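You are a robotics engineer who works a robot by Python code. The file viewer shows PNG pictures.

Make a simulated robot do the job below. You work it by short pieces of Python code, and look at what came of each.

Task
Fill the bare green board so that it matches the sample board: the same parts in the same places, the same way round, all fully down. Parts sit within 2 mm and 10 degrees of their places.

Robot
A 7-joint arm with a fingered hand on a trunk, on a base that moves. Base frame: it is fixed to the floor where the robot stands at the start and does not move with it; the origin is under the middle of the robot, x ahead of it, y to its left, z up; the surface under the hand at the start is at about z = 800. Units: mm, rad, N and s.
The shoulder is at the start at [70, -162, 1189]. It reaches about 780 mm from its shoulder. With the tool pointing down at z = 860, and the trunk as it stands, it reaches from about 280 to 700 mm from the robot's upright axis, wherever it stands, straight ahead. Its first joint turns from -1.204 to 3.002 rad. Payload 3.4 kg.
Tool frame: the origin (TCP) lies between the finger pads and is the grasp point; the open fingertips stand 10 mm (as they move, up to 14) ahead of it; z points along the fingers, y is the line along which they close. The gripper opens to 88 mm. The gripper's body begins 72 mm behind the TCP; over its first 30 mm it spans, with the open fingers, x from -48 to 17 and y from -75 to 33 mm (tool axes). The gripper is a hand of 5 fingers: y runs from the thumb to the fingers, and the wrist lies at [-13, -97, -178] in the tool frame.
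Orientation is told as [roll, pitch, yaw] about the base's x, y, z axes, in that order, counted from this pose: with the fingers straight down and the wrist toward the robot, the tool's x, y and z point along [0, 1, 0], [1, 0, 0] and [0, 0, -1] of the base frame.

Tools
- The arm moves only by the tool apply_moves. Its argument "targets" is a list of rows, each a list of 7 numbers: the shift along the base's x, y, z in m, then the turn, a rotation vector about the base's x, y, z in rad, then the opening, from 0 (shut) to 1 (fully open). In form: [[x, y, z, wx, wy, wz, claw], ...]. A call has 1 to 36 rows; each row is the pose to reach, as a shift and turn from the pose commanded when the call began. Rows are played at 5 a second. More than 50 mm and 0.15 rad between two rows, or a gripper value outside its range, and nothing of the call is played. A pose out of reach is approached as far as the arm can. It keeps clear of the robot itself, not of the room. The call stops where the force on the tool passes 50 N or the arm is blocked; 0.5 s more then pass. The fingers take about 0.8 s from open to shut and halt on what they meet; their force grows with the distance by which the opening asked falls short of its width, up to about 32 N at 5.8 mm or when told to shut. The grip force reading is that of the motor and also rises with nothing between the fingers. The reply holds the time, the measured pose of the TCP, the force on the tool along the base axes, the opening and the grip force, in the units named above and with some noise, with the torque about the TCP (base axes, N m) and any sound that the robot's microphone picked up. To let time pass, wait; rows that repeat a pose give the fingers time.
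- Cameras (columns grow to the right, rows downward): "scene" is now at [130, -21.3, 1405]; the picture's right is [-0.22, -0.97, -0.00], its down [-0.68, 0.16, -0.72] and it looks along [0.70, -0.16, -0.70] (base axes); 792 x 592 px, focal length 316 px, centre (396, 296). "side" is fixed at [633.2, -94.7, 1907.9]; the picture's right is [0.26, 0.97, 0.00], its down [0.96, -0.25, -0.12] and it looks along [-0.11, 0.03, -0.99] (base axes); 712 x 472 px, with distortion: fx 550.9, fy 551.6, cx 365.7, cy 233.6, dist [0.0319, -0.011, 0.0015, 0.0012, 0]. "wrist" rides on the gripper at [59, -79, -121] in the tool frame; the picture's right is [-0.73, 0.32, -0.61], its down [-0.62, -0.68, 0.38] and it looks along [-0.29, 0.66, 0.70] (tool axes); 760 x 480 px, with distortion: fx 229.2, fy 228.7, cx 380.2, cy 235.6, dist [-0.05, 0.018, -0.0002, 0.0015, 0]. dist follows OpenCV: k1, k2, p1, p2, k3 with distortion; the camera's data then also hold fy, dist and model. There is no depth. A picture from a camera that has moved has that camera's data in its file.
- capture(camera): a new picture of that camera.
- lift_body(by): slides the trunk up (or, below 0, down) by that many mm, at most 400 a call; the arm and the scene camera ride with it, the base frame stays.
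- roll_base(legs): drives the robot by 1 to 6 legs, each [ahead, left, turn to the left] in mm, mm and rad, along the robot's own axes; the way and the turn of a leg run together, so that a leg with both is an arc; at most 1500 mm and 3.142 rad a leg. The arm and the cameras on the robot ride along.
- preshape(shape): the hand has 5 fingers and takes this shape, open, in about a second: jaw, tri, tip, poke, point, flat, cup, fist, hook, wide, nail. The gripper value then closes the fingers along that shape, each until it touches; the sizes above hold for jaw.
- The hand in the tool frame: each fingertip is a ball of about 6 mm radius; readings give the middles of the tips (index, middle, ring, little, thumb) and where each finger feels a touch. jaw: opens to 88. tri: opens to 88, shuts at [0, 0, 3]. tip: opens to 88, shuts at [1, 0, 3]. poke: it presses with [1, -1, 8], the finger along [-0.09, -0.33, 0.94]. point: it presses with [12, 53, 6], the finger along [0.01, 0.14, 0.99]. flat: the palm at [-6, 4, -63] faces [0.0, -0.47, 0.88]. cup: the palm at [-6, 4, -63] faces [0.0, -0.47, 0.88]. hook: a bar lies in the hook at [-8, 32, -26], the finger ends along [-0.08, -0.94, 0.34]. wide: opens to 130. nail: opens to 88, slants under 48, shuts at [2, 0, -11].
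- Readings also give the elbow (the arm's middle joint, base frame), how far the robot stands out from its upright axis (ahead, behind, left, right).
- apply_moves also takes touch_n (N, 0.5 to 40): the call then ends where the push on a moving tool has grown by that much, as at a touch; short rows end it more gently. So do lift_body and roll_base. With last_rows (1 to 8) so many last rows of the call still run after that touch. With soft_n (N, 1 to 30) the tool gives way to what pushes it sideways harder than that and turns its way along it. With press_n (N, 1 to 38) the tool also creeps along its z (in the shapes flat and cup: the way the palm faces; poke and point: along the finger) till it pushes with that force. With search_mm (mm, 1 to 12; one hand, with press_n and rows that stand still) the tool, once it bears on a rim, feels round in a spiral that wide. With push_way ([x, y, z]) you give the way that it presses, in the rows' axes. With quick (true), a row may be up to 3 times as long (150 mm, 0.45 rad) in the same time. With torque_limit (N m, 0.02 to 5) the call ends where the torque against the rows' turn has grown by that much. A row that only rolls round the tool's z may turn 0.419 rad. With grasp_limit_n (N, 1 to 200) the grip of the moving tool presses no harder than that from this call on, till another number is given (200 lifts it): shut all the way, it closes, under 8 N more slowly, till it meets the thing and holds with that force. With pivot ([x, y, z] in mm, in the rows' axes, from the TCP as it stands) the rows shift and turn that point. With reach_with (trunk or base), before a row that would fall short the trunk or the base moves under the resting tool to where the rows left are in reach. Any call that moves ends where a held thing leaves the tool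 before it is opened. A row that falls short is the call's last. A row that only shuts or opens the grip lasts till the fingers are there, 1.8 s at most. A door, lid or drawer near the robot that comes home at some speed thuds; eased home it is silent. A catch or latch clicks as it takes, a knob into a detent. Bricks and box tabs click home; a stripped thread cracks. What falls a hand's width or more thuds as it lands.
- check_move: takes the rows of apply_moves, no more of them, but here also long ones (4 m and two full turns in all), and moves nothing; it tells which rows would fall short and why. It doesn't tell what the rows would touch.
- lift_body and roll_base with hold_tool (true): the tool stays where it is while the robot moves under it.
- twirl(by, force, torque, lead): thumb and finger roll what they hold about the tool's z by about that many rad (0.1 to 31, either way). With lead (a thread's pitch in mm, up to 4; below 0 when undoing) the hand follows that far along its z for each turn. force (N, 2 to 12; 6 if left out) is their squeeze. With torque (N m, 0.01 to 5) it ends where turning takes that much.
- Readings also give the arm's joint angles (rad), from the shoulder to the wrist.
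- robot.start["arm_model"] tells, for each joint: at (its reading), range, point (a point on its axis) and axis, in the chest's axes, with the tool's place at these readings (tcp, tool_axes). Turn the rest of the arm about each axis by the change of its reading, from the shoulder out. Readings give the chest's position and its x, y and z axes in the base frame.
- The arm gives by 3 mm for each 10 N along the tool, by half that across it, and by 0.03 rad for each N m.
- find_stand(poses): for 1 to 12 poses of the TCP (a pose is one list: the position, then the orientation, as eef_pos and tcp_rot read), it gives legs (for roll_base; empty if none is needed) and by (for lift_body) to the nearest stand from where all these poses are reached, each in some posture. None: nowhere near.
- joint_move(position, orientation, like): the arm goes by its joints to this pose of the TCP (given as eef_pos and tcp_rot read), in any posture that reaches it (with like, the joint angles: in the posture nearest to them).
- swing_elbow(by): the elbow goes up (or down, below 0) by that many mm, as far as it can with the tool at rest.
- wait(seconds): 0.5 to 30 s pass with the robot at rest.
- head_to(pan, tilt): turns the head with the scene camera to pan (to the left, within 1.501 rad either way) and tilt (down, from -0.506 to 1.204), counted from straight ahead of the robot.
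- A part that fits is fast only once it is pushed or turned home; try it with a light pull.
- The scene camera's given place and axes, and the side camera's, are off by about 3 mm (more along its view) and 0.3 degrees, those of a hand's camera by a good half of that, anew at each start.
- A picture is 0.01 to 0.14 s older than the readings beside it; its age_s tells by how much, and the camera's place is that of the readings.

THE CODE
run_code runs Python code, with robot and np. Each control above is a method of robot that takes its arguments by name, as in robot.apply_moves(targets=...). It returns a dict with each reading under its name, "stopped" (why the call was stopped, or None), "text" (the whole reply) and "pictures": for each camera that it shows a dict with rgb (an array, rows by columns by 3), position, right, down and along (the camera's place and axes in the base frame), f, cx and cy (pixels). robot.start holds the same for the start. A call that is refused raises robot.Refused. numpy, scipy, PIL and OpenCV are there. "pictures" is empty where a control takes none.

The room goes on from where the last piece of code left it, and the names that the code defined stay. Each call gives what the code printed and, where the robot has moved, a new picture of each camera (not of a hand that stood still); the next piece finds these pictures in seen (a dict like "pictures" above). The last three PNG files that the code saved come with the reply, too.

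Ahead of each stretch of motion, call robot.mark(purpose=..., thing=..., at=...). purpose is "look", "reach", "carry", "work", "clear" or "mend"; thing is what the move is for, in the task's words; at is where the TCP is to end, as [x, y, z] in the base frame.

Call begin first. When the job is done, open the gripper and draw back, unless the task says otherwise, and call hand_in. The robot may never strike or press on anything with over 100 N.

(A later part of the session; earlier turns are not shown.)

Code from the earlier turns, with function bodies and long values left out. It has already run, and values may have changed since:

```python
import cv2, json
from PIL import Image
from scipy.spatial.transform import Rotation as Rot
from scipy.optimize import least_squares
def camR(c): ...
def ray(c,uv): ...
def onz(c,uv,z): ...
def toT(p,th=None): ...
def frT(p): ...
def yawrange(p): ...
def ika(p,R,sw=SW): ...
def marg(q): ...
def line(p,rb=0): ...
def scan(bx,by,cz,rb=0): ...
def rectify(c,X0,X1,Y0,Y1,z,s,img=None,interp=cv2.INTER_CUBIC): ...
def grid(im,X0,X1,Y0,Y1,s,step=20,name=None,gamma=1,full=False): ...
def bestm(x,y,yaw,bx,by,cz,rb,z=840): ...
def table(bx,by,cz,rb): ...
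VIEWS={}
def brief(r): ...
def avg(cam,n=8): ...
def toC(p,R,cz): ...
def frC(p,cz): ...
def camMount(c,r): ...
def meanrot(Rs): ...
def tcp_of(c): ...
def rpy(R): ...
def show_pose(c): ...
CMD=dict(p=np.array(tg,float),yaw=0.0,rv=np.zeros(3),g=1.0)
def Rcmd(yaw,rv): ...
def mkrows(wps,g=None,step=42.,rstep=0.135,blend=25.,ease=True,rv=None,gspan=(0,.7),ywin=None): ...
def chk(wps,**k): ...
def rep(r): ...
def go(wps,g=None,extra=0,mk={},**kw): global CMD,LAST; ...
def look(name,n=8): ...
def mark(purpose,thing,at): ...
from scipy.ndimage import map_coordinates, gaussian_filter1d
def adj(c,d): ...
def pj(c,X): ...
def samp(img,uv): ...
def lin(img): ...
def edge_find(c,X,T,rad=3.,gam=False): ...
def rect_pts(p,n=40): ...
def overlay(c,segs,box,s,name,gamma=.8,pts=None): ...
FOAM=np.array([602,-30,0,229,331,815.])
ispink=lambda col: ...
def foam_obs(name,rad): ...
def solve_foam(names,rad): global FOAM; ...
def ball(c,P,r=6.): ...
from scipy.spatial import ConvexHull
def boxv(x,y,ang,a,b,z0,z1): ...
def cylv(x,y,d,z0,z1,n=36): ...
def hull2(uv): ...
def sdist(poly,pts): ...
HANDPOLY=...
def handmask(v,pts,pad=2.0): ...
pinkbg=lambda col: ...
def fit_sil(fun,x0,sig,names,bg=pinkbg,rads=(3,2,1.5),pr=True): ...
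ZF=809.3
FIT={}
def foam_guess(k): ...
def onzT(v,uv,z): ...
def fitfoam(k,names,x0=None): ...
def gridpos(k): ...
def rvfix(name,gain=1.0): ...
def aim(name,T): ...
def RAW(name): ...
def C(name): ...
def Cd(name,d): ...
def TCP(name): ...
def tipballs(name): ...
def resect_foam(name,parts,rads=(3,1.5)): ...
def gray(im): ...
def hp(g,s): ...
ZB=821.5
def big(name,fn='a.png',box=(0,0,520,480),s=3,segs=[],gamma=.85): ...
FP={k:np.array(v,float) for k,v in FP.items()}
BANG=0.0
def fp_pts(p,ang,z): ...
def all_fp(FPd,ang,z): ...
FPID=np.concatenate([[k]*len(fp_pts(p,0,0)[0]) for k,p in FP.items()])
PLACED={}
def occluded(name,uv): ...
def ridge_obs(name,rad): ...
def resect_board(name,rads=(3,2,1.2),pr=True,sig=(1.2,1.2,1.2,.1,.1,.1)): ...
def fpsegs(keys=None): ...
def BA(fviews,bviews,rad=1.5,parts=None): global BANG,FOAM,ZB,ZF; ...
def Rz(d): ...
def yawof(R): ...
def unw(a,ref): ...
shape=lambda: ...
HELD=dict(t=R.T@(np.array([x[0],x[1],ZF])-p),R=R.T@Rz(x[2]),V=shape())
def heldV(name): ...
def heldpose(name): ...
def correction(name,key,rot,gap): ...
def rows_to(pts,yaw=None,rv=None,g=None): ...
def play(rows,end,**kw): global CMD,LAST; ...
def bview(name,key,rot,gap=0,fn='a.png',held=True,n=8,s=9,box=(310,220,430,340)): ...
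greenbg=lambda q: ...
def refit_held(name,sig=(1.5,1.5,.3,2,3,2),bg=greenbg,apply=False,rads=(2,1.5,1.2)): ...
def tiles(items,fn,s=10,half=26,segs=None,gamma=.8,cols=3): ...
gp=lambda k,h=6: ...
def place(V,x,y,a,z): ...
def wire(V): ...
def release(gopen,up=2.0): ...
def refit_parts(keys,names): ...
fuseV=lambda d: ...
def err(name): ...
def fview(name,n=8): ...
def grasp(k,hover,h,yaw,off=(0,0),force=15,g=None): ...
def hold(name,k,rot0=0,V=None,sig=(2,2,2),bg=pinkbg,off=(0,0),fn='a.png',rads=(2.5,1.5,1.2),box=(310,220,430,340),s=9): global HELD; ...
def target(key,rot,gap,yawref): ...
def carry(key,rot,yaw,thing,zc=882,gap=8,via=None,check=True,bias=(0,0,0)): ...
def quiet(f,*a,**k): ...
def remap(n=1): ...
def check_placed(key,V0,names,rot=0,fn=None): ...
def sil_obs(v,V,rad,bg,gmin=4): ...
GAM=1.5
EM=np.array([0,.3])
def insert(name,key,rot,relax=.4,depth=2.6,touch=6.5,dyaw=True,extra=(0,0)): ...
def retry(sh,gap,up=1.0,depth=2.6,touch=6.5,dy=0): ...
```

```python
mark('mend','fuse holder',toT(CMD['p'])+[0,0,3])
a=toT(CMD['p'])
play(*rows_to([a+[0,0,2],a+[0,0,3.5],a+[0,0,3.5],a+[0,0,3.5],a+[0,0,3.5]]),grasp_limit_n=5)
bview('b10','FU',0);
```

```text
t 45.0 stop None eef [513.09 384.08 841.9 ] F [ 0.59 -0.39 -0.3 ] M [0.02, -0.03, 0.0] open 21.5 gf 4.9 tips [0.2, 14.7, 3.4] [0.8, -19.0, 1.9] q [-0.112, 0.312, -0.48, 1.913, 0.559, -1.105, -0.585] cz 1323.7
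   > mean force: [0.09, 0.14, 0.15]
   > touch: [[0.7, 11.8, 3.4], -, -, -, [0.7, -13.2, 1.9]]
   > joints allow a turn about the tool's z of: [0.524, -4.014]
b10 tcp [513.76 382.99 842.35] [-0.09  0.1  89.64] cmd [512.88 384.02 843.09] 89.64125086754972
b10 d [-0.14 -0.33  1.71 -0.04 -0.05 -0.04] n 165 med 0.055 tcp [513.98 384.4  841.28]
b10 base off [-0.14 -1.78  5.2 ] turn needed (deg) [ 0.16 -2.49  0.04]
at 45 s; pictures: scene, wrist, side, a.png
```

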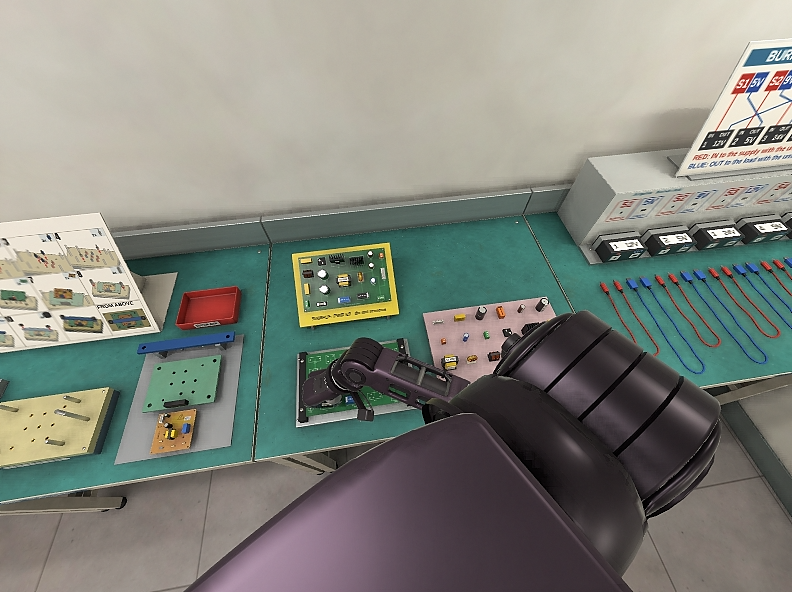

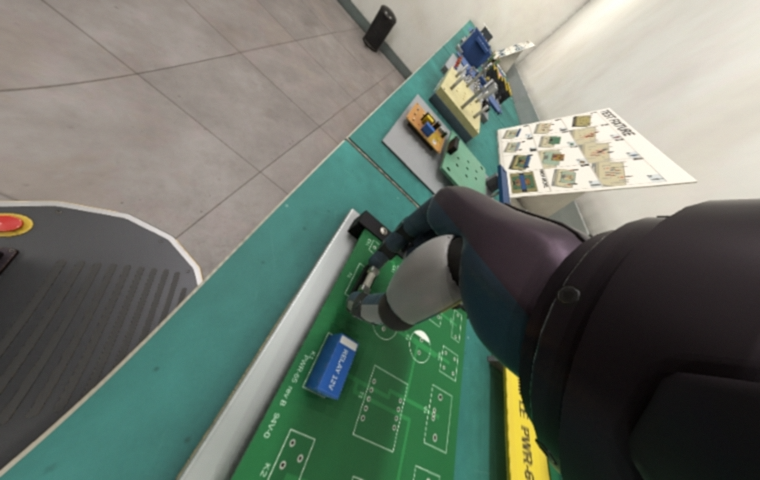

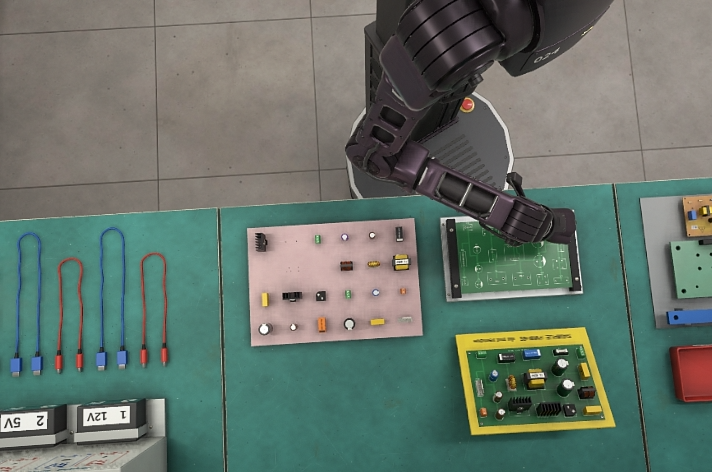

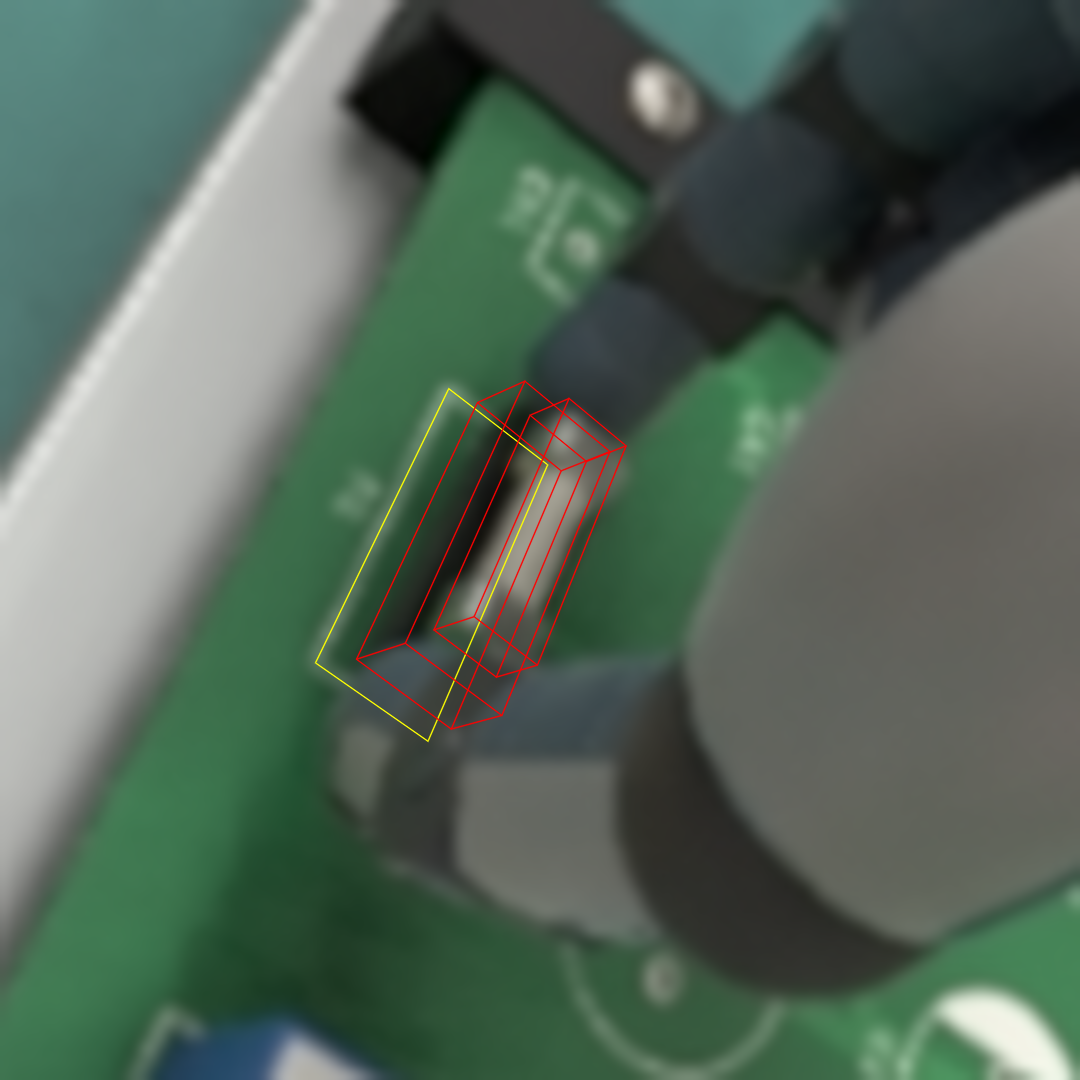

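```python
def local_res(name,key,rad=1.5):
    i,uv,n=ridge_obs(name,rad);X,T=all_fp(FP,BANG,ZB);m=FPID[i]==key;base=np.where(FPID==key)[0][0];c=C(name)
    P=toT(onz(c,uv[m],ZB)) if m.any() else np.zeros((0,3));d=P-X[i[m]];side=(i[m]-base)//8;nn=np.c_[T[i[m],1],-T[i[m],0]];e=(d[:,:2]*nn).sum(1)
    print(name,key,[(['front','right','back','left'][s],int((side==s).sum()),round(float(np.median(e[side==s])),2)) for s in range(4) if (side==s).any()])
for nme in('side','b1','b2','b4','b5','b7','b8','b10'):local_res(nme,'FU')
for nme in('b1','b2','b7','b8','b10'):local_res(nme,'RB')
for nme in('b1','b2','b7','b8','b10'):local_res(nme,'TR')
ims=[overlay(C(n_),[],(340,252,390,312),10,None,.6) for n_ in('h2','b7','b10')]
Image.fromarray(np.hstack(ims)).save('a.png')
```

```text
side FU [('front', 6, 0.9), ('right', 8, -0.88), ('back', 6, -0.26), ('left', 5, -1.49)]
b1 FU [('front', 7, -0.01), ('right', 5, 0.03), ('back', 8, -0.01), ('left', 3, -0.07)]
b2 FU [('front', 7, 0.03), ('right', 5, -0.06), ('back', 8, 0.04), ('left', 2, 0.03)]
b4 FU [('front', 8, -0.01), ('right', 5, 0.03), ('back', 8, -0.07), ('left', 3, -0.05)]
b5 FU [('front', 7, 0.01), ('right', 4, 0.01), ('back', 7, -0.01), ('left', 3, 0.03)]
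b7 FU [('front', 6, -0.02), ('right', 3, 0.07), ('left', 1, 0.01)]
b8 FU [('front', 7, 0.04), ('right', 2, 0.03)]
b10 FU [('front', 7, 0.0), ('right', 2, -0.04)]
b1 RB [('front', 8, 0.01), ('right', 8, -0.01)]
b2 RB [('front', 6, 0.01), ('right', 3, 0.01)]
b7 RB []
b8 RB []
b10 RB []
b1 TR [('front', 1, -0.03), ('right', 8, -0.01), ('back', 2, 0.08)]
b2 TR [('right', 7, 0.01), ('back', 2, 0.02)]
b7 TR [('front', 6, 0.03), ('right', 8, 0.0), ('back', 5, -0.04), ('left', 8, -0.01)]
b8 TR [('front', 5, -0.03), ('right', 8, 0.0), ('back', 6, 0.01), ('left', 8, 0.01)]
b10 TR [('front', 4, -0.01), ('right', 8, 0.0), ('back', 6, 0.01), ('left', 8, -0.01)]
at 45 s; pictures: a.png
```

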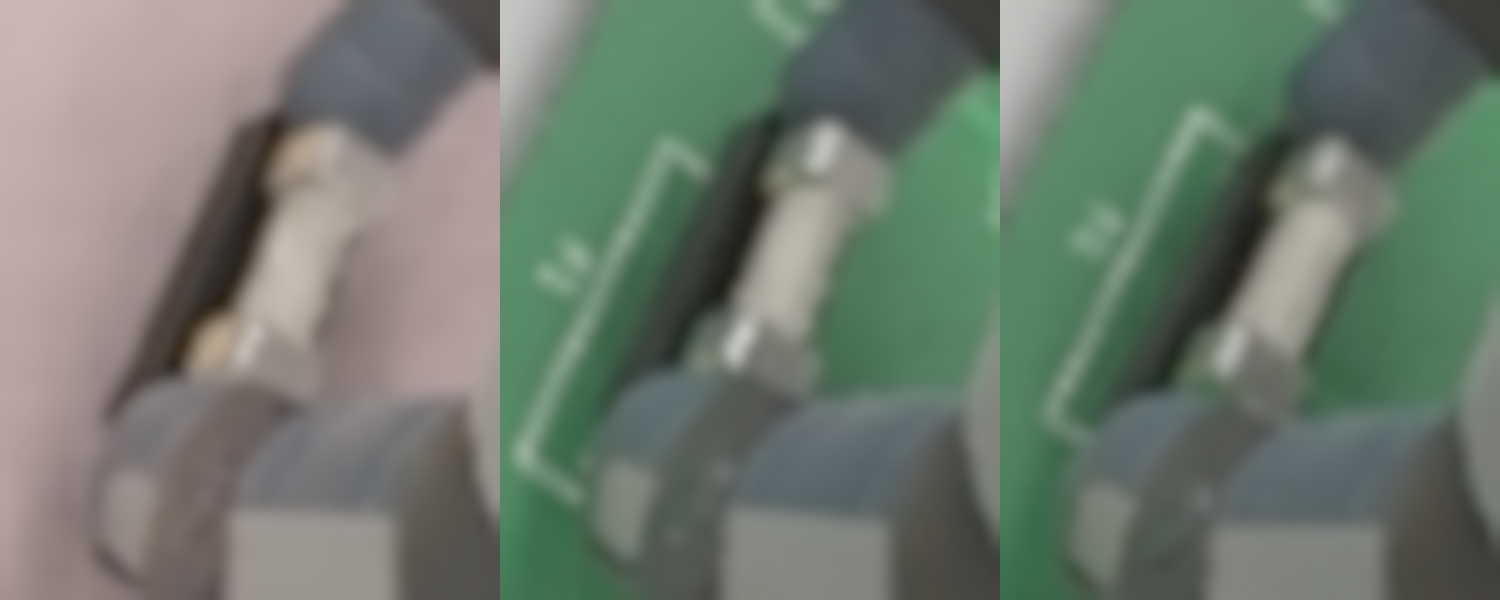

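```python
def pieces(V):
    if len(V) in(16,24,32,40):return [V[i:i+8] for i in range(0,len(V),8)]
    return [V]
def raycast(c,uv,Vs):
    o=toT(c['position']);D=toT(ray(c,uv));best=np.full(len(uv),np.inf)
    for V in Vs:
        eq=ConvexHull(V).equations;den=D@eq[:,:3].T;num=-(eq[:,:3]@o+eq[:,3]);t=num/np.where(np.abs(den)<1e-9,1e-9,den)
        tin=np.where(den<0,t,-np.inf).max(1);tout=np.where(den>0,t,np.inf).min(1);best=np.where((tin<tout)&(tin<best),tin,best)
    return o+D*best[:,None],np.isfinite(best)
def thumbmask(name,uv,pad=1.5):
    v=VIEWS[name];p,R=TCP(name);c=C(name);a=pj(c,p+R@(v['tips'][4]+[0,0,1]))[0];m=np.zeros(len(uv),bool)
    for P,Q,r0,r1 in((a,a+[25,3],10.5,12),):
        d=Q-P;u=np.clip((uv-P)@d/(d@d),0,1);m|=np.linalg.norm(uv-P-u[:,None]*d,axis=1)<r0+(r1-r0)*u+pad
    return m|np.array([cv2.pointPolygonTest(HANDPOLY,(float(x),float(y)),True)>=-4 for x,y in uv])
def logim(im):return np.log(np.clip(im,0,255)+25)
def make_template(name,erode=1.0):
    c=C(name);V=heldV(name);poly=hull2(pj(c,V));lo=poly.min(0);hi=poly.max(0)
    uv=np.stack(np.meshgrid(np.arange(lo[0],hi[0],.5),np.arange(lo[1],hi[1],.5)),-1).reshape(-1,2)
    ok=np.ones(len(uv),bool)
    for d in([0,0],[erode,0],[-erode,0],[0,erode],[0,-erode]):
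        X,h=raycast(c,uv+d,pieces(V));ok&=h
    uv=uv[ok];uv=uv[~thumbmask(name,uv)];X,_=raycast(c,uv,pieces(V));b,Rp=heldpose(name)
    HELD['tpl']=((X-b)@Rp,samp(logim(c['rgb']),uv),uv);HELD['t0']=HELD['t'].copy();HELD['R0']=HELD['R'].copy()
def track(name,sig=(1,1.5,.25,1.5,1.5,3),apply=True,wsil=.35,bg=greenbg):
    Xp,I0,uv0=HELD['tpl'];c=C(name);p,R=TCP(name);L=logim(c['rgb']);piv=np.array([0,0,4.5]);sig=np.array(sig,float)
    def pose(x):
        D=Rot.from_rotvec(np.radians(x[3:])).as_matrix();return D@(HELD['t0']-piv)+piv+x[:3],D@HELD['R0']
    def W(x,P):
        t,Rp=pose(x);return (P@Rp.T+t)@R.T+p
    keep=~thumbmask(name,pj(c,W(np.zeros(6),Xp)),2.5);Xp,I0,uv0=Xp[keep],I0[keep],uv0[keep];u=(uv0-uv0.mean(0))/15
    def ph(x):
        I=samp(L,pj(c,W(x,Xp))).astype(float);out=[]
        for k in range(3):
            A=np.c_[I0[:,k],np.ones(len(u)),u];out.append(I[:,k]-A@np.linalg.lstsq(A,I[:,k],rcond=None)[0])
        return np.mean(out,0)
    c0=[(np.abs(ph(np.array([dx,dy,0,0,0,dr]))).mean(),dx,dy,dr) for dx in(-1.4,-.7,0,.7,1.4) for dy in(-2,-1,0,1,2) for dr in(-4,0,4)];_,dx,dy,dr=min(c0)
    x=np.array([dx,dy,0,0,0,dr],float)
    for it in range(2):
        s0=max(np.median(np.abs(ph(x)))*1.5,.01);P=sil_obs(name,W(x,HELD['V']),1.5,bg) if wsil else np.zeros((0,2))
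        def res(x):
            e=ph(x)/s0;e=np.sign(e)*np.sqrt(np.log1p(e*e))*.3
            if len(P)>3:f=sdist(hull2(pj(c,W(x,HELD['V']))),P)/.4;f=np.sign(f)*np.sqrt(np.log1p(f*f))*wsil
            else:f=[]
            return np.r_[e,f,x/sig]
        jac=lambda x:np.stack([(res(x+h)-res(x-h))/(2*h.sum()) for h in np.diag([.05,.05,.05,.2,.2,.2])],1)
        s=least_squares(res,x,jac=jac);x=s.x
    sd=np.sqrt(np.diag(np.linalg.inv(s.jac.T@s.jac)));t,Rp=pose(x)
    print(name,'track',x,'sd',sd,'res',round(s0,3),'base shift',t-HELD['t0'])
    if apply:HELD['t'],HELD['R']=t,Rp
    return x
hold('h2','fuse',fn=None);make_template('h2')
for nme in('b7','b8','b10'):
    track(nme,wsil=0);track(nme);correction(nme,'FU',0,0)
overlay(C('b10'),wire(heldV('b10')),(340,252,390,312),14,'a.png',.6,pts=ridge_obs('b10',1.3)[1]);
```

```text
h2:45/0.10
moved [0.27 0.81 0.94] in tool [ 0.39  1.23 12.54]
b7 track [ 0.24 -0.01  0.06  0.2  -1.84  0.21] sd [0.12 0.19 0.24 0.95 0.94 0.54] res 0.08 base shift [-0.03 -0.04  0.08]
b7 track [ 0.3  -0.05  0.03 -0.04 -0.65  0.12] sd [0.12 0.19 0.24 0.94 0.8  0.53] res 0.082 base shift [ 0.21 -0.05  0.03]
b7 base off [0.37 1.53 6.63] turn needed (deg) [-0.13  0.61  0.05]
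b8 track [ 0.14  0.1   0.02 -0.06 -0.57  0.38] sd [0.13 0.21 0.25 1.08 1.13 0.68] res 0.107 base shift [0.05 0.11 0.03]
b8 track [ 0.15  0.09  0.02 -0.03 -0.5   0.42] sd [0.12 0.21 0.25 1.04 0.84 0.63] res 0.107 base shift [0.07 0.1  0.03]
b8 base off [0.86 1.27 3.54] turn needed (deg) [-0.12  0.42 -0.09]
b10 track [-0.16 -0.94  0.05  0.36 -1.71  3.44] sd [0.12 0.21 0.25 1.02 1.03 0.58] res 0.11 base shift [-0.47 -0.98  0.06]
b10 track [-0.16 -1.    0.05  0.46 -1.99  3.82] sd [0.12 0.2  0.24 0.98 0.83 0.55] res 0.112 base shift [-0.52 -1.05  0.07]
b10 base off [ 0.82 -2.38  5.12] turn needed (deg) [0.6  1.91 3.32]
at 45 s; pictures: a.png
```

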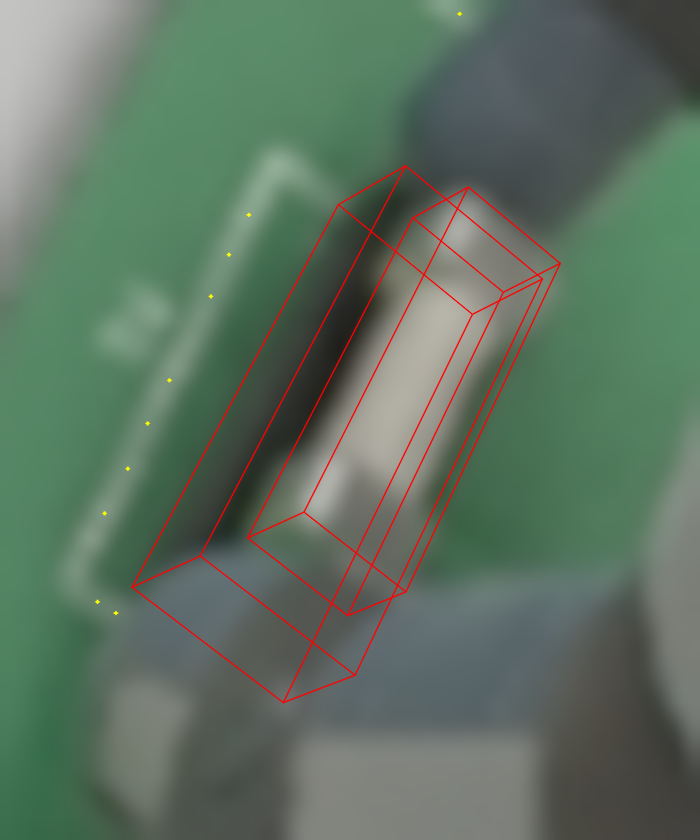

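```python
i,uv,n=ridge_obs('b10',1.3);m=np.where(FPID[i]=='FU')[0][:7];s=np.arange(-2,2.01,.5)
print(s);print(np.mean([samp(VIEWS['b10']['rgb'],uv[j]+s[:,None]*n[j])[:,0] for j in m],0),n[m[0]])
def align(name,key,rot,gap,dyaw=True):
    b,Rp=heldpose(name);off=b-np.r_[FP[key][:2],ZB];dy=np.degrees(Rot.from_matrix(Rz(rot+BANG)@Rp.T).as_rotvec()[2]) if dyaw else 0
    a=toT(CMD['p']);p,R=TCP(name);sh=-off[:2]-((Rz(dy)@(b-p))-(b-p))[:2];P=a+np.r_[sh,gap-off[2]];print('shift',sh,dy)
    return play(*rows_to([P,P],yaw=CMD['yaw']+dy))
mark('carry','fuse holder',(*FP['FU'][:2],ZB+12.5))
align('b10','FU',0,5.2)
def see(name,key,rot,fn='a.png',n=8,**kw):
    c=look(name,n);c['placed']=dict(PLACED);c['held']=heldV(name);resect_board(name);track(name,**kw);c['held']=heldV(name)
    correction(name,key,rot,0)
    if fn:overlay(C(name),wire(c['held'])+[(q,(255,255,0)) for q in fpsegs([key])],(320,230,420,330),9,fn,.7)
see('b11','FU',0)
```

```text
[-2.  -1.5 -1.  -0.5  0.   0.5  1.   1.5  2. ]
[31.28 39.91 52.18 64.46 70.57 67.06 58.16 48.66 42.5 ] [-0.9  -0.44]
shift [-0.81  2.37] 3.323891036286999
t 45.6 stop None eef [512.18 385.53 842.2 ] F [ 0.78 -0.35  0.3 ] M [-0.01, 0.03, 0.0] open 21.5 gf 5.2 tips [0.2, 14.7, 3.4] [0.8, -19.0, 1.9] q [-0.087, 0.326, -0.501, 1.899, 0.6, -1.112, -0.625] cz 1323.7
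   > touch: [[-0.9, 12.5, 3.7], -, -, -, [1.1, -13.7, 2.2]]
   > joints allow a turn about the tool's z of: [0.698, -4.014]
b11 tcp [512.62 385.68 841.79] [-0.16 -0.09 92.81] cmd [512.08 386.39 843.17] 92.96514190383671
b11 d [ 0.25  0.16  0.37  0.05 -0.05 -0.13] n 166 med 0.075 tcp [513.12 385.86 841.65]
b11 track [-0.16 -0.95  0.06  0.38 -1.77  3.72] sd [0.12 0.21 0.25 1.03 1.02 0.58] res 0.117 base shift [-0.49 -0.99  0.08]
b11 base off [-0.07 -0.82  5.48] turn needed (deg) [0.31 1.73 0.17]
at 46 s; pictures: scene, wrist, side, a.png
```

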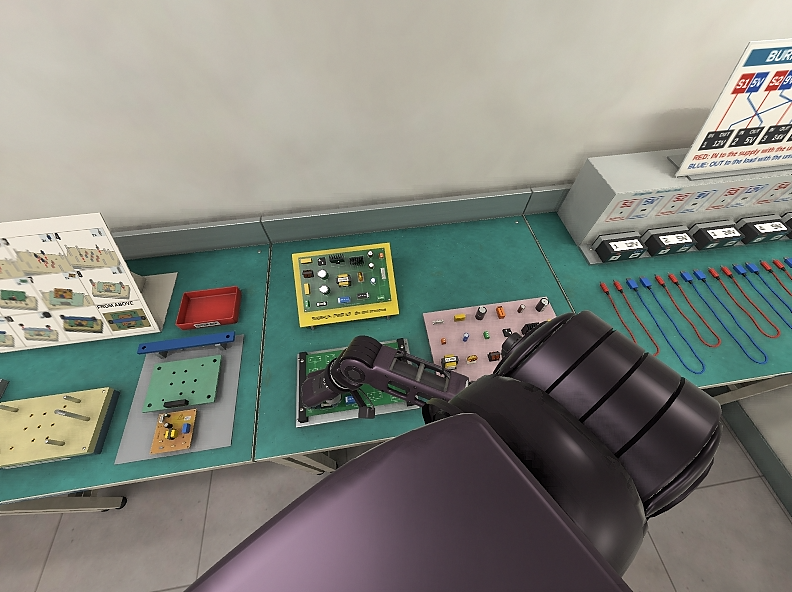

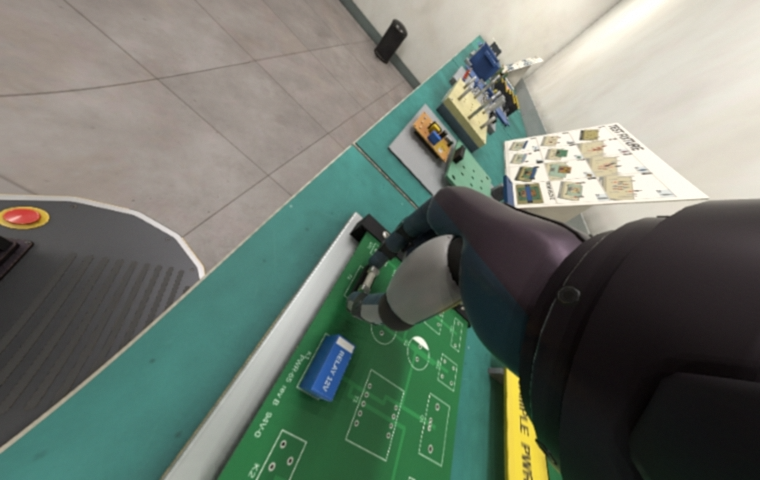

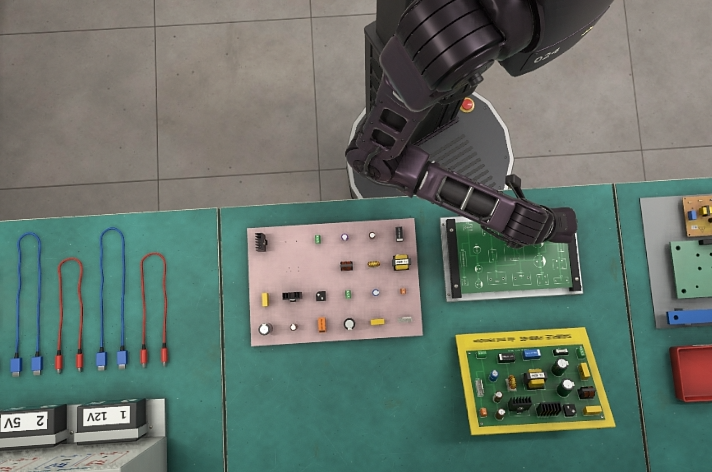

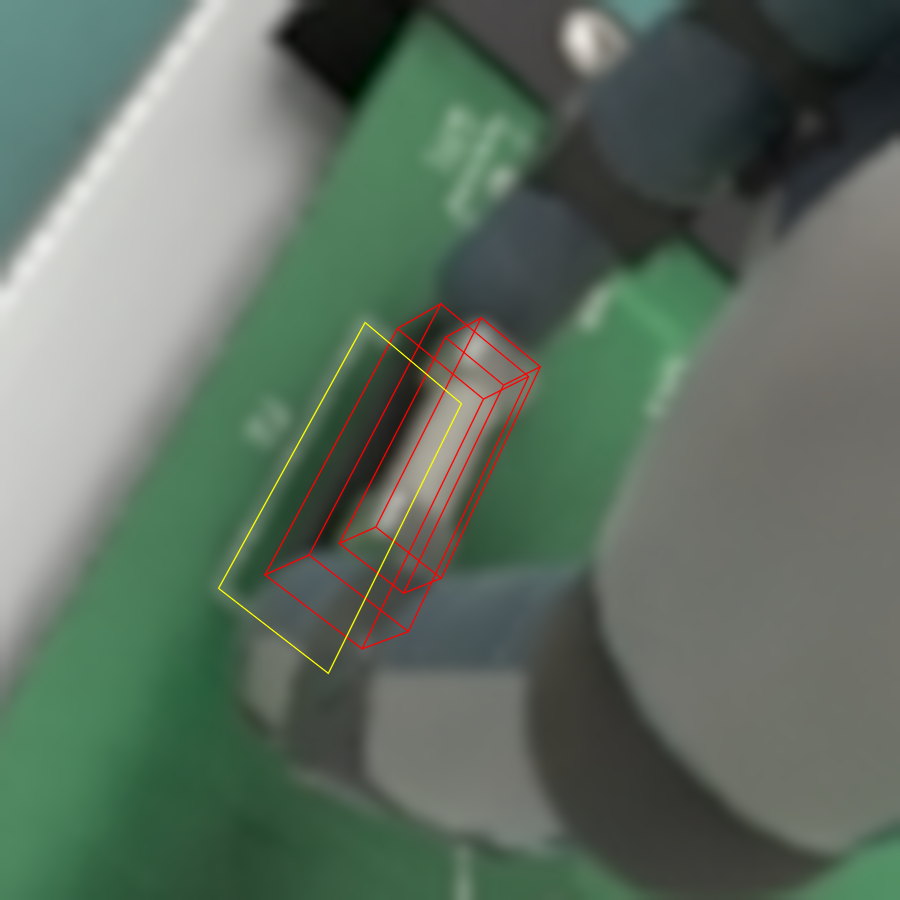

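```python
insert('b11','FU',0,relax=0,touch=3.5,depth=2.0)
see('b12','FU',0)
```

```text
off [-0.07 -0.82  5.48] dyaw 0.17 shift [0.07 0.82]
t 47.5 stop stopped in row 7: the force on the tool changed by as much as was asked; the commanded pose now lies on the row's line, as far along as the tool got eef [513.7  387.16 838.5 ] F [-0.04 -0.31 -0.4 ] M [-0.03, 0.0, 0.02] open 22.0 gf 4.6 tips [0.2, 14.7, 3.4] [-0.5, -18.0, 2.9] q [-0.077, 0.325, -0.508, 1.876, 0.611, -1.105, -0.637] cz 1323.6
   > touch: [[0.7, 11.5, 3.4], -, -, -, [-0.4, -15.3, 2.2]]
   > joints allow a turn about the tool's z of: [0.698, -4.014]
   > stopped in row 7: the force on the tool changed by as much as was asked; the commanded pose now lies on the row's line, as far along as the tool got
b12 tcp [513.54 387.42 838.64] [-0.03 -0.01 93.27] cmd [512.15 387.21 838.5 ] 93.1351970939438
b12 d [ 0.02 -0.22  0.88 -0.09 -0.02  0.01] n 165 med 0.073 tcp [513.53 388.37 838.22]
b12 track [-1.27 -0.34 -0.01  0.42 -1.96  0.11] sd [0.13 0.23 0.25 1.14 1.05 0.72] res 0.144 base shift [-1.55 -0.4   0.01]
b12 base off [1.33 2.33 2.12] turn needed (deg) [ 0.39  1.83 -4.09]
at 47 s; pictures: scene, wrist, side, a.png
```

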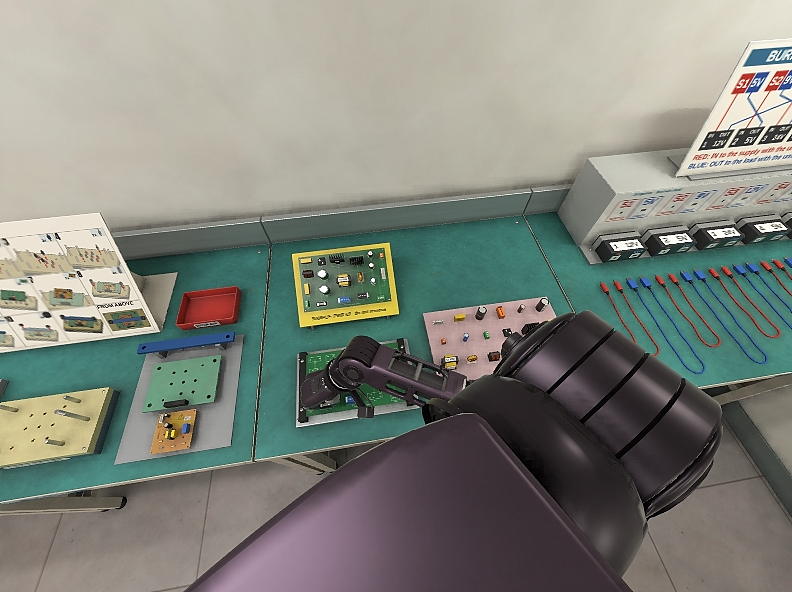

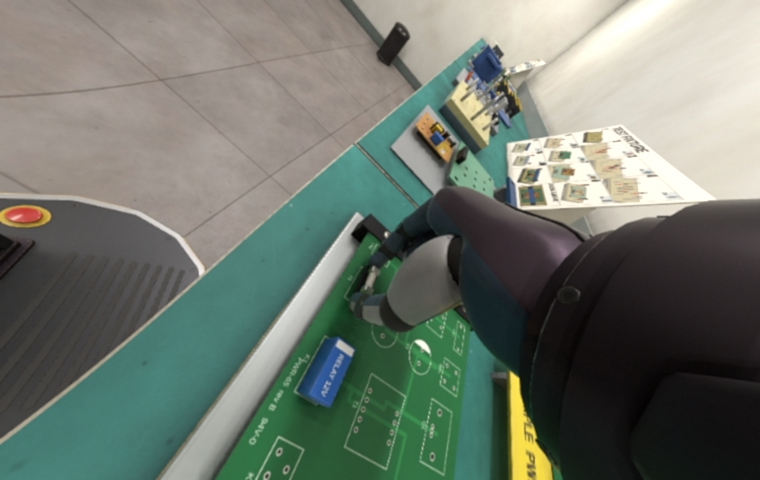

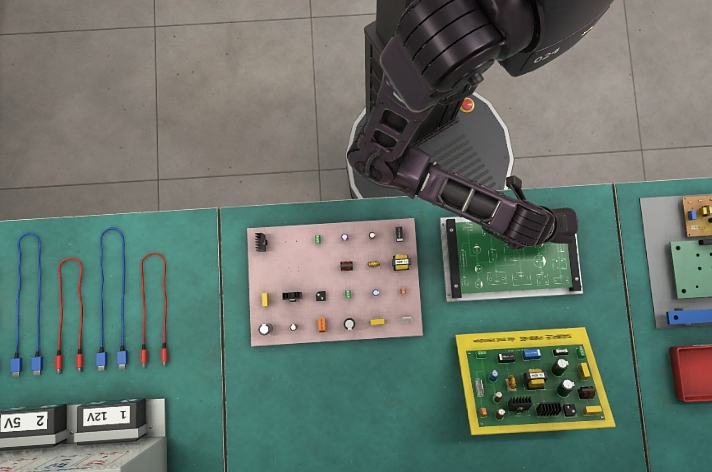

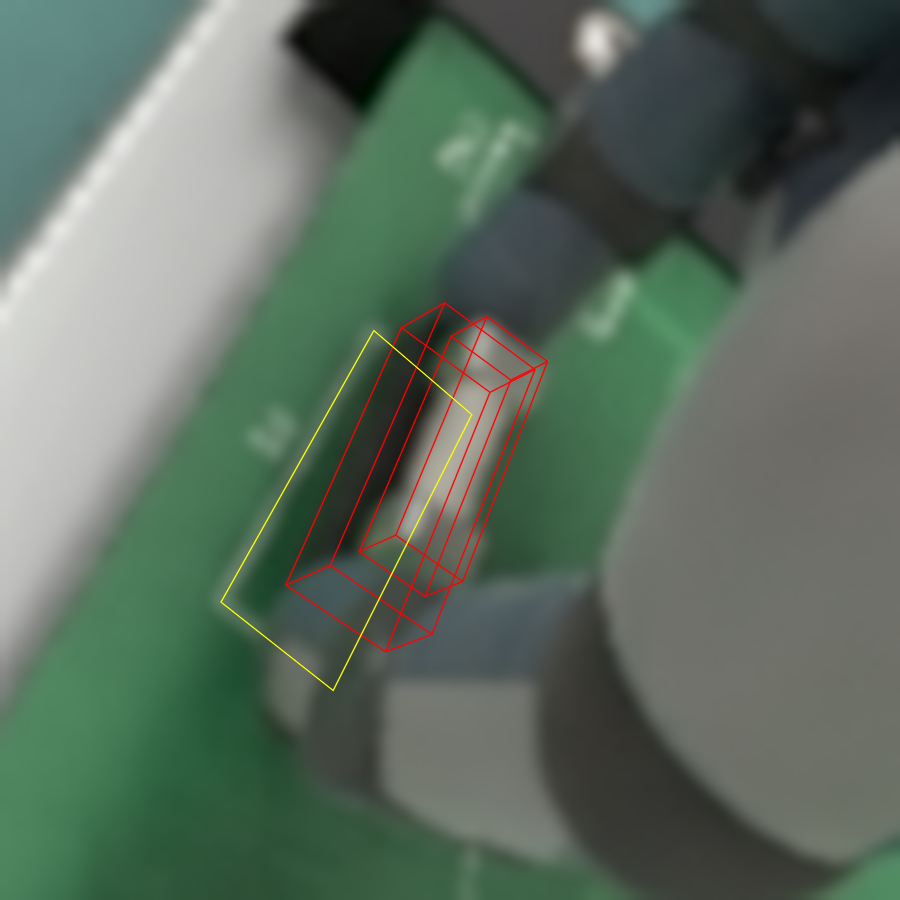

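```python
def track(name,sig=(1,1.5,.25,1.5,1.5,3),apply=True,wsil=.35,bg=greenbg,z=None):
    if z is not None:HELD['dz']=z
    Xp,I0,uv0=HELD['tpl'];c=C(name);p,R=TCP(name);L=logim(c['rgb']);piv=np.array([0,0,4.5]);sig=np.array(sig,float);dz=HELD.get('dz',0)
    xm=np.array([-dz*59/133*0,0,dz,0,0,0.])
    def pose(x):
        D=Rot.from_rotvec(np.radians(x[3:])).as_matrix();return D@(HELD['t0']-piv)+piv+x[:3],D@HELD['R0']
    def W(x,P):
        t,Rp=pose(x);return (P@Rp.T+t)@R.T+p
    keep=~thumbmask(name,pj(c,W(np.zeros(6),Xp)),2.5);Xp,I0,uv0=Xp[keep],I0[keep],uv0[keep];u=(uv0-uv0.mean(0))/15
    Q=[np.linalg.qr(np.c_[I0[:,k],np.ones(len(u)),u])[0] for k in range(3)]
    def ph(x):
        I=samp(L,pj(c,W(x,Xp))).astype(float);return np.mean([I[:,k]-Q[k]@(Q[k].T@I[:,k]) for k in range(3)],0)
    c0=[(np.abs(ph(np.array([dx,dy,dz,0,0,dr]))).mean()*(1+.01*(dx*dx+dy*dy)+.001*dr*dr),dx,dy,dr) for dx in(-1.4,-.7,0,.7,1.4) for dy in(-2,-1,0,1,2) for dr in(-4,0,4)];_,dx,dy,dr=min(c0)
    x=np.array([dx,dy,dz,0,0,dr],float)
    for it in range(2):
        s0=max(np.median(np.abs(ph(x)))*1.5,.01);P=sil_obs(name,W(x,HELD['V']),1.5,bg) if wsil else np.zeros((0,2))
        def res(x):
            e=ph(x)/s0;e=np.sign(e)*np.sqrt(np.log1p(e*e))*.3
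            if len(P)>3:f=sdist(hull2(pj(c,W(x,HELD['V']))),P)/.4;f=np.sign(f)*np.sqrt(np.log1p(f*f))*wsil
            else:f=[]
            return np.r_[e,f,(x-xm)/sig]
        jac=lambda x:np.stack([(res(x+h)-res(x-h))/(2*h.sum()) for h in np.diag([.05,.05,.05,.2,.2,.2])],1)
        s=least_squares(res,x,jac=jac);x=s.x
    sd=np.sqrt(np.diag(np.linalg.inv(s.jac.T@s.jac)));t,Rp=pose(x)
    print(name,'track',x,'sd',sd,'res',round(s0,3),'base shift',t-HELD['t0'])
    if apply:HELD['t'],HELD['R']=t,Rp
    return x
track('b12',z=-1.5)
def hop(name,key,rot,gap,up=3.5,dyaw=True,extra=(0,0)):
    "up, across, and down again, so that the arm ends in its sinking state"
    b,Rp=heldpose(name);off=b-np.r_[FP[key][:2],ZB];dy=np.degrees(Rot.from_matrix(Rz(rot+BANG)@Rp.T).as_rotvec()[2]) if dyaw else 0
    a=toT(CMD['p']);p,R=TCP(name);sh=-off[:2]-((Rz(dy)@(b-p))-(b-p))[:2]+extra;z=gap-off[2];print('off',off,'shift',sh,dy)
    r1,_=rows_to([a+[0,0,z+up*.6]]);r2,end=rows_to([a+[*sh,z+up],a+[*sh,z+up*.6],a+[*sh,z+up*.25],a+[*sh,z]],yaw=CMD['yaw']+dy)
    return play(r1+r2,end)
hop('b12','FU',0,5.2,up=4)
see('b13','FU',0)
```

```text
b12 track [-0.61 -1.2  -1.47  0.63 -1.89 -0.05] sd [0.13 0.23 0.25 1.15 1.08 0.73] res 0.148 base shift [-0.87 -1.29 -1.44]
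off [0.7  1.41 3.57] shift [-0.7  -1.37] -4.253184472884396
t 48.8 stop None eef [511.99 386.51 841.  ] F [ 0.18  0.14 -0.4 ] M [-0.01, 0.04, -0.03] open 22.0 gf 4.8 tips [0.2, 14.7, 3.4] [-0.5, -18.0, 2.9] q [-0.113, 0.311, -0.485, 1.911, 0.552, -1.096, -0.574] cz 1323.7
   > touch: [[0.2, 11.6, 3.1], -, -, -, [-0.8, -14.3, 2.7]]
   > joints allow a turn about the tool's z of: [0.524, -4.189]
b13 tcp [511.22 386.25 840.86] [-0.12 -0.17 89.14] cmd [511.45 385.84 840.13] 88.8820126210594
b13 d [ 0.71  0.76  0.03 -0.02  0.01  0.03] n 165 med 0.05 tcp [512.18 386.   840.97]
b13 track [-0.54 -1.54 -1.44  1.06 -1.36  0.54] sd [0.13 0.22 0.25 1.06 1.12 0.68] res 0.132 base shift [-0.74 -1.69 -1.42]
b13 base off [-0.76 -1.39  6.29] turn needed (deg) [1.01 1.31 0.49]
at 49 s; pictures: scene, wrist, side, a.png
```

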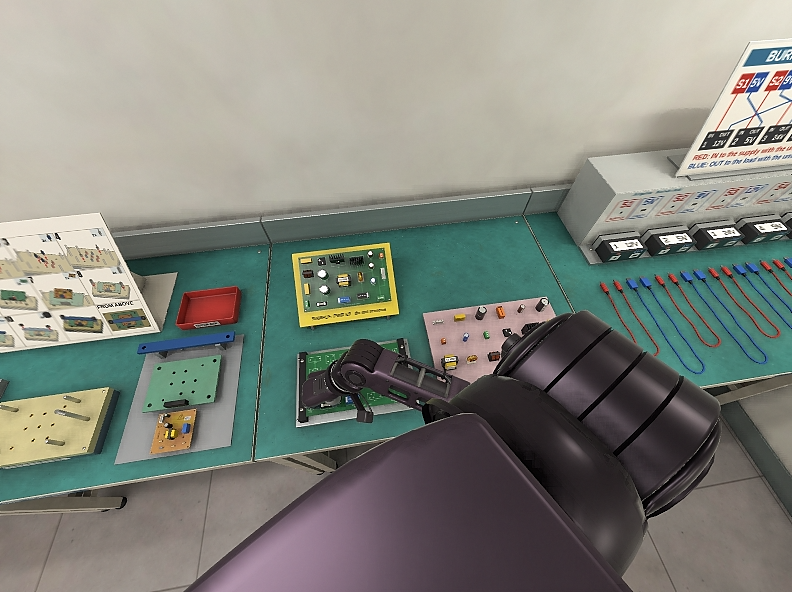

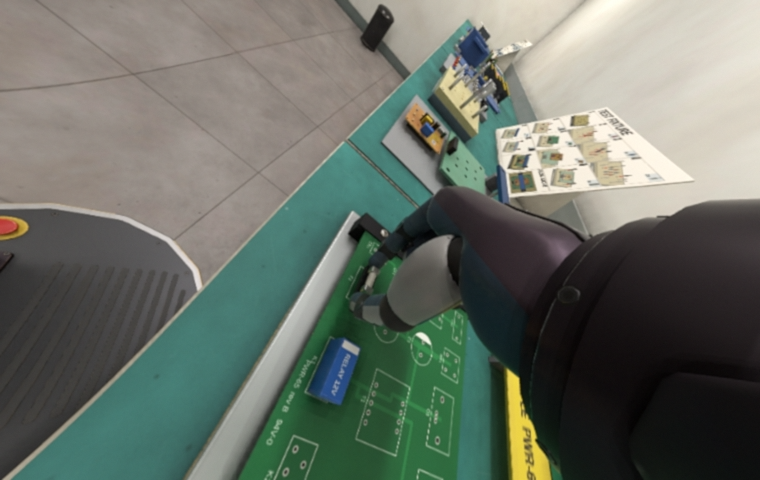

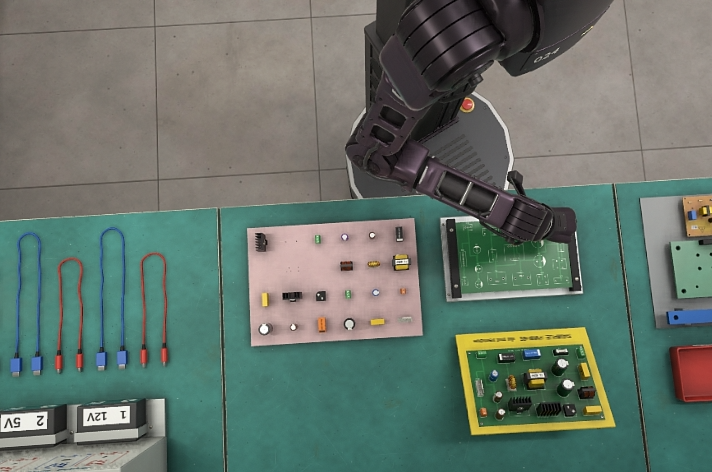

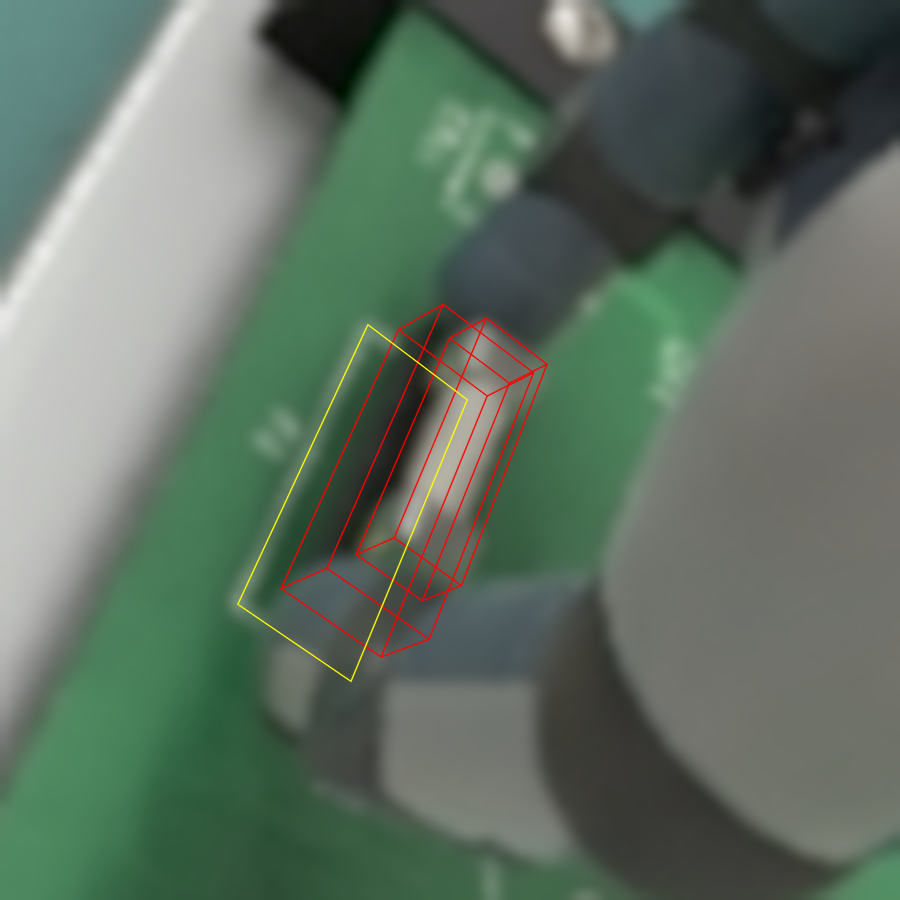

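```python
a=toT(CMD['p']);sh=[.6,1.1]
rows,end=rows_to([a+[*sh,-z] for z in(.5,1.2,1.9,2.6,3.3,4,4.7,5.4,6.1,6.8,7.5,8.2)])
play(rows,end,touch_n=2,grasp_limit_n=7)
see('b14','FU',0)
```

```text
t 51.4 stop stopped in row 11: the force on the tool changed by as much as was asked; the commanded pose now lies on the row's line, as far along as the tool got eef [512.09 388.57 837.6 ] F [ 1.86 -0.65  0.7 ] M [-0.01, 0.0, 0.02] open 20.4 gf 7.2 tips [0.2, 14.7, 3.4] [0.7, -18.3, 2.5] q [-0.11, 0.305, -0.492, 1.887, 0.55, -1.079, -0.581] cz 1323.7
   > touch: [[-0.1, 10.9, 3.1], -, -, -, [0.2, -15.6, 3.0]]
   > joints allow a turn about the tool's z of: [0.524, -4.014]
   > stopped in row 11: the force on the tool changed by as much as was asked; the commanded pose now lies on the row's line, as far along as the tool got
b14 tcp [512.87 387.79 835.14] [-0.02 -0.24 89.14] cmd [512.05 386.94 837.39] 88.8820126210594
b14 d [-0.12 -0.56 -0.48 -0.01  0.01  0.05] n 155 med 0.067 tcp [512.27 387.85 835.63]
b14 track [-0.3  -1.6  -1.42  0.21 -1.65  0.54] sd [0.12 0.2  0.24 0.99 0.8  0.55] res 0.113 base shift [-0.54 -1.63 -1.4 ]
b14 base off [-0.89  0.54  0.94] turn needed (deg) [0.1  1.53 0.47]
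at 51 s; pictures: scene, wrist, side, a.png
```

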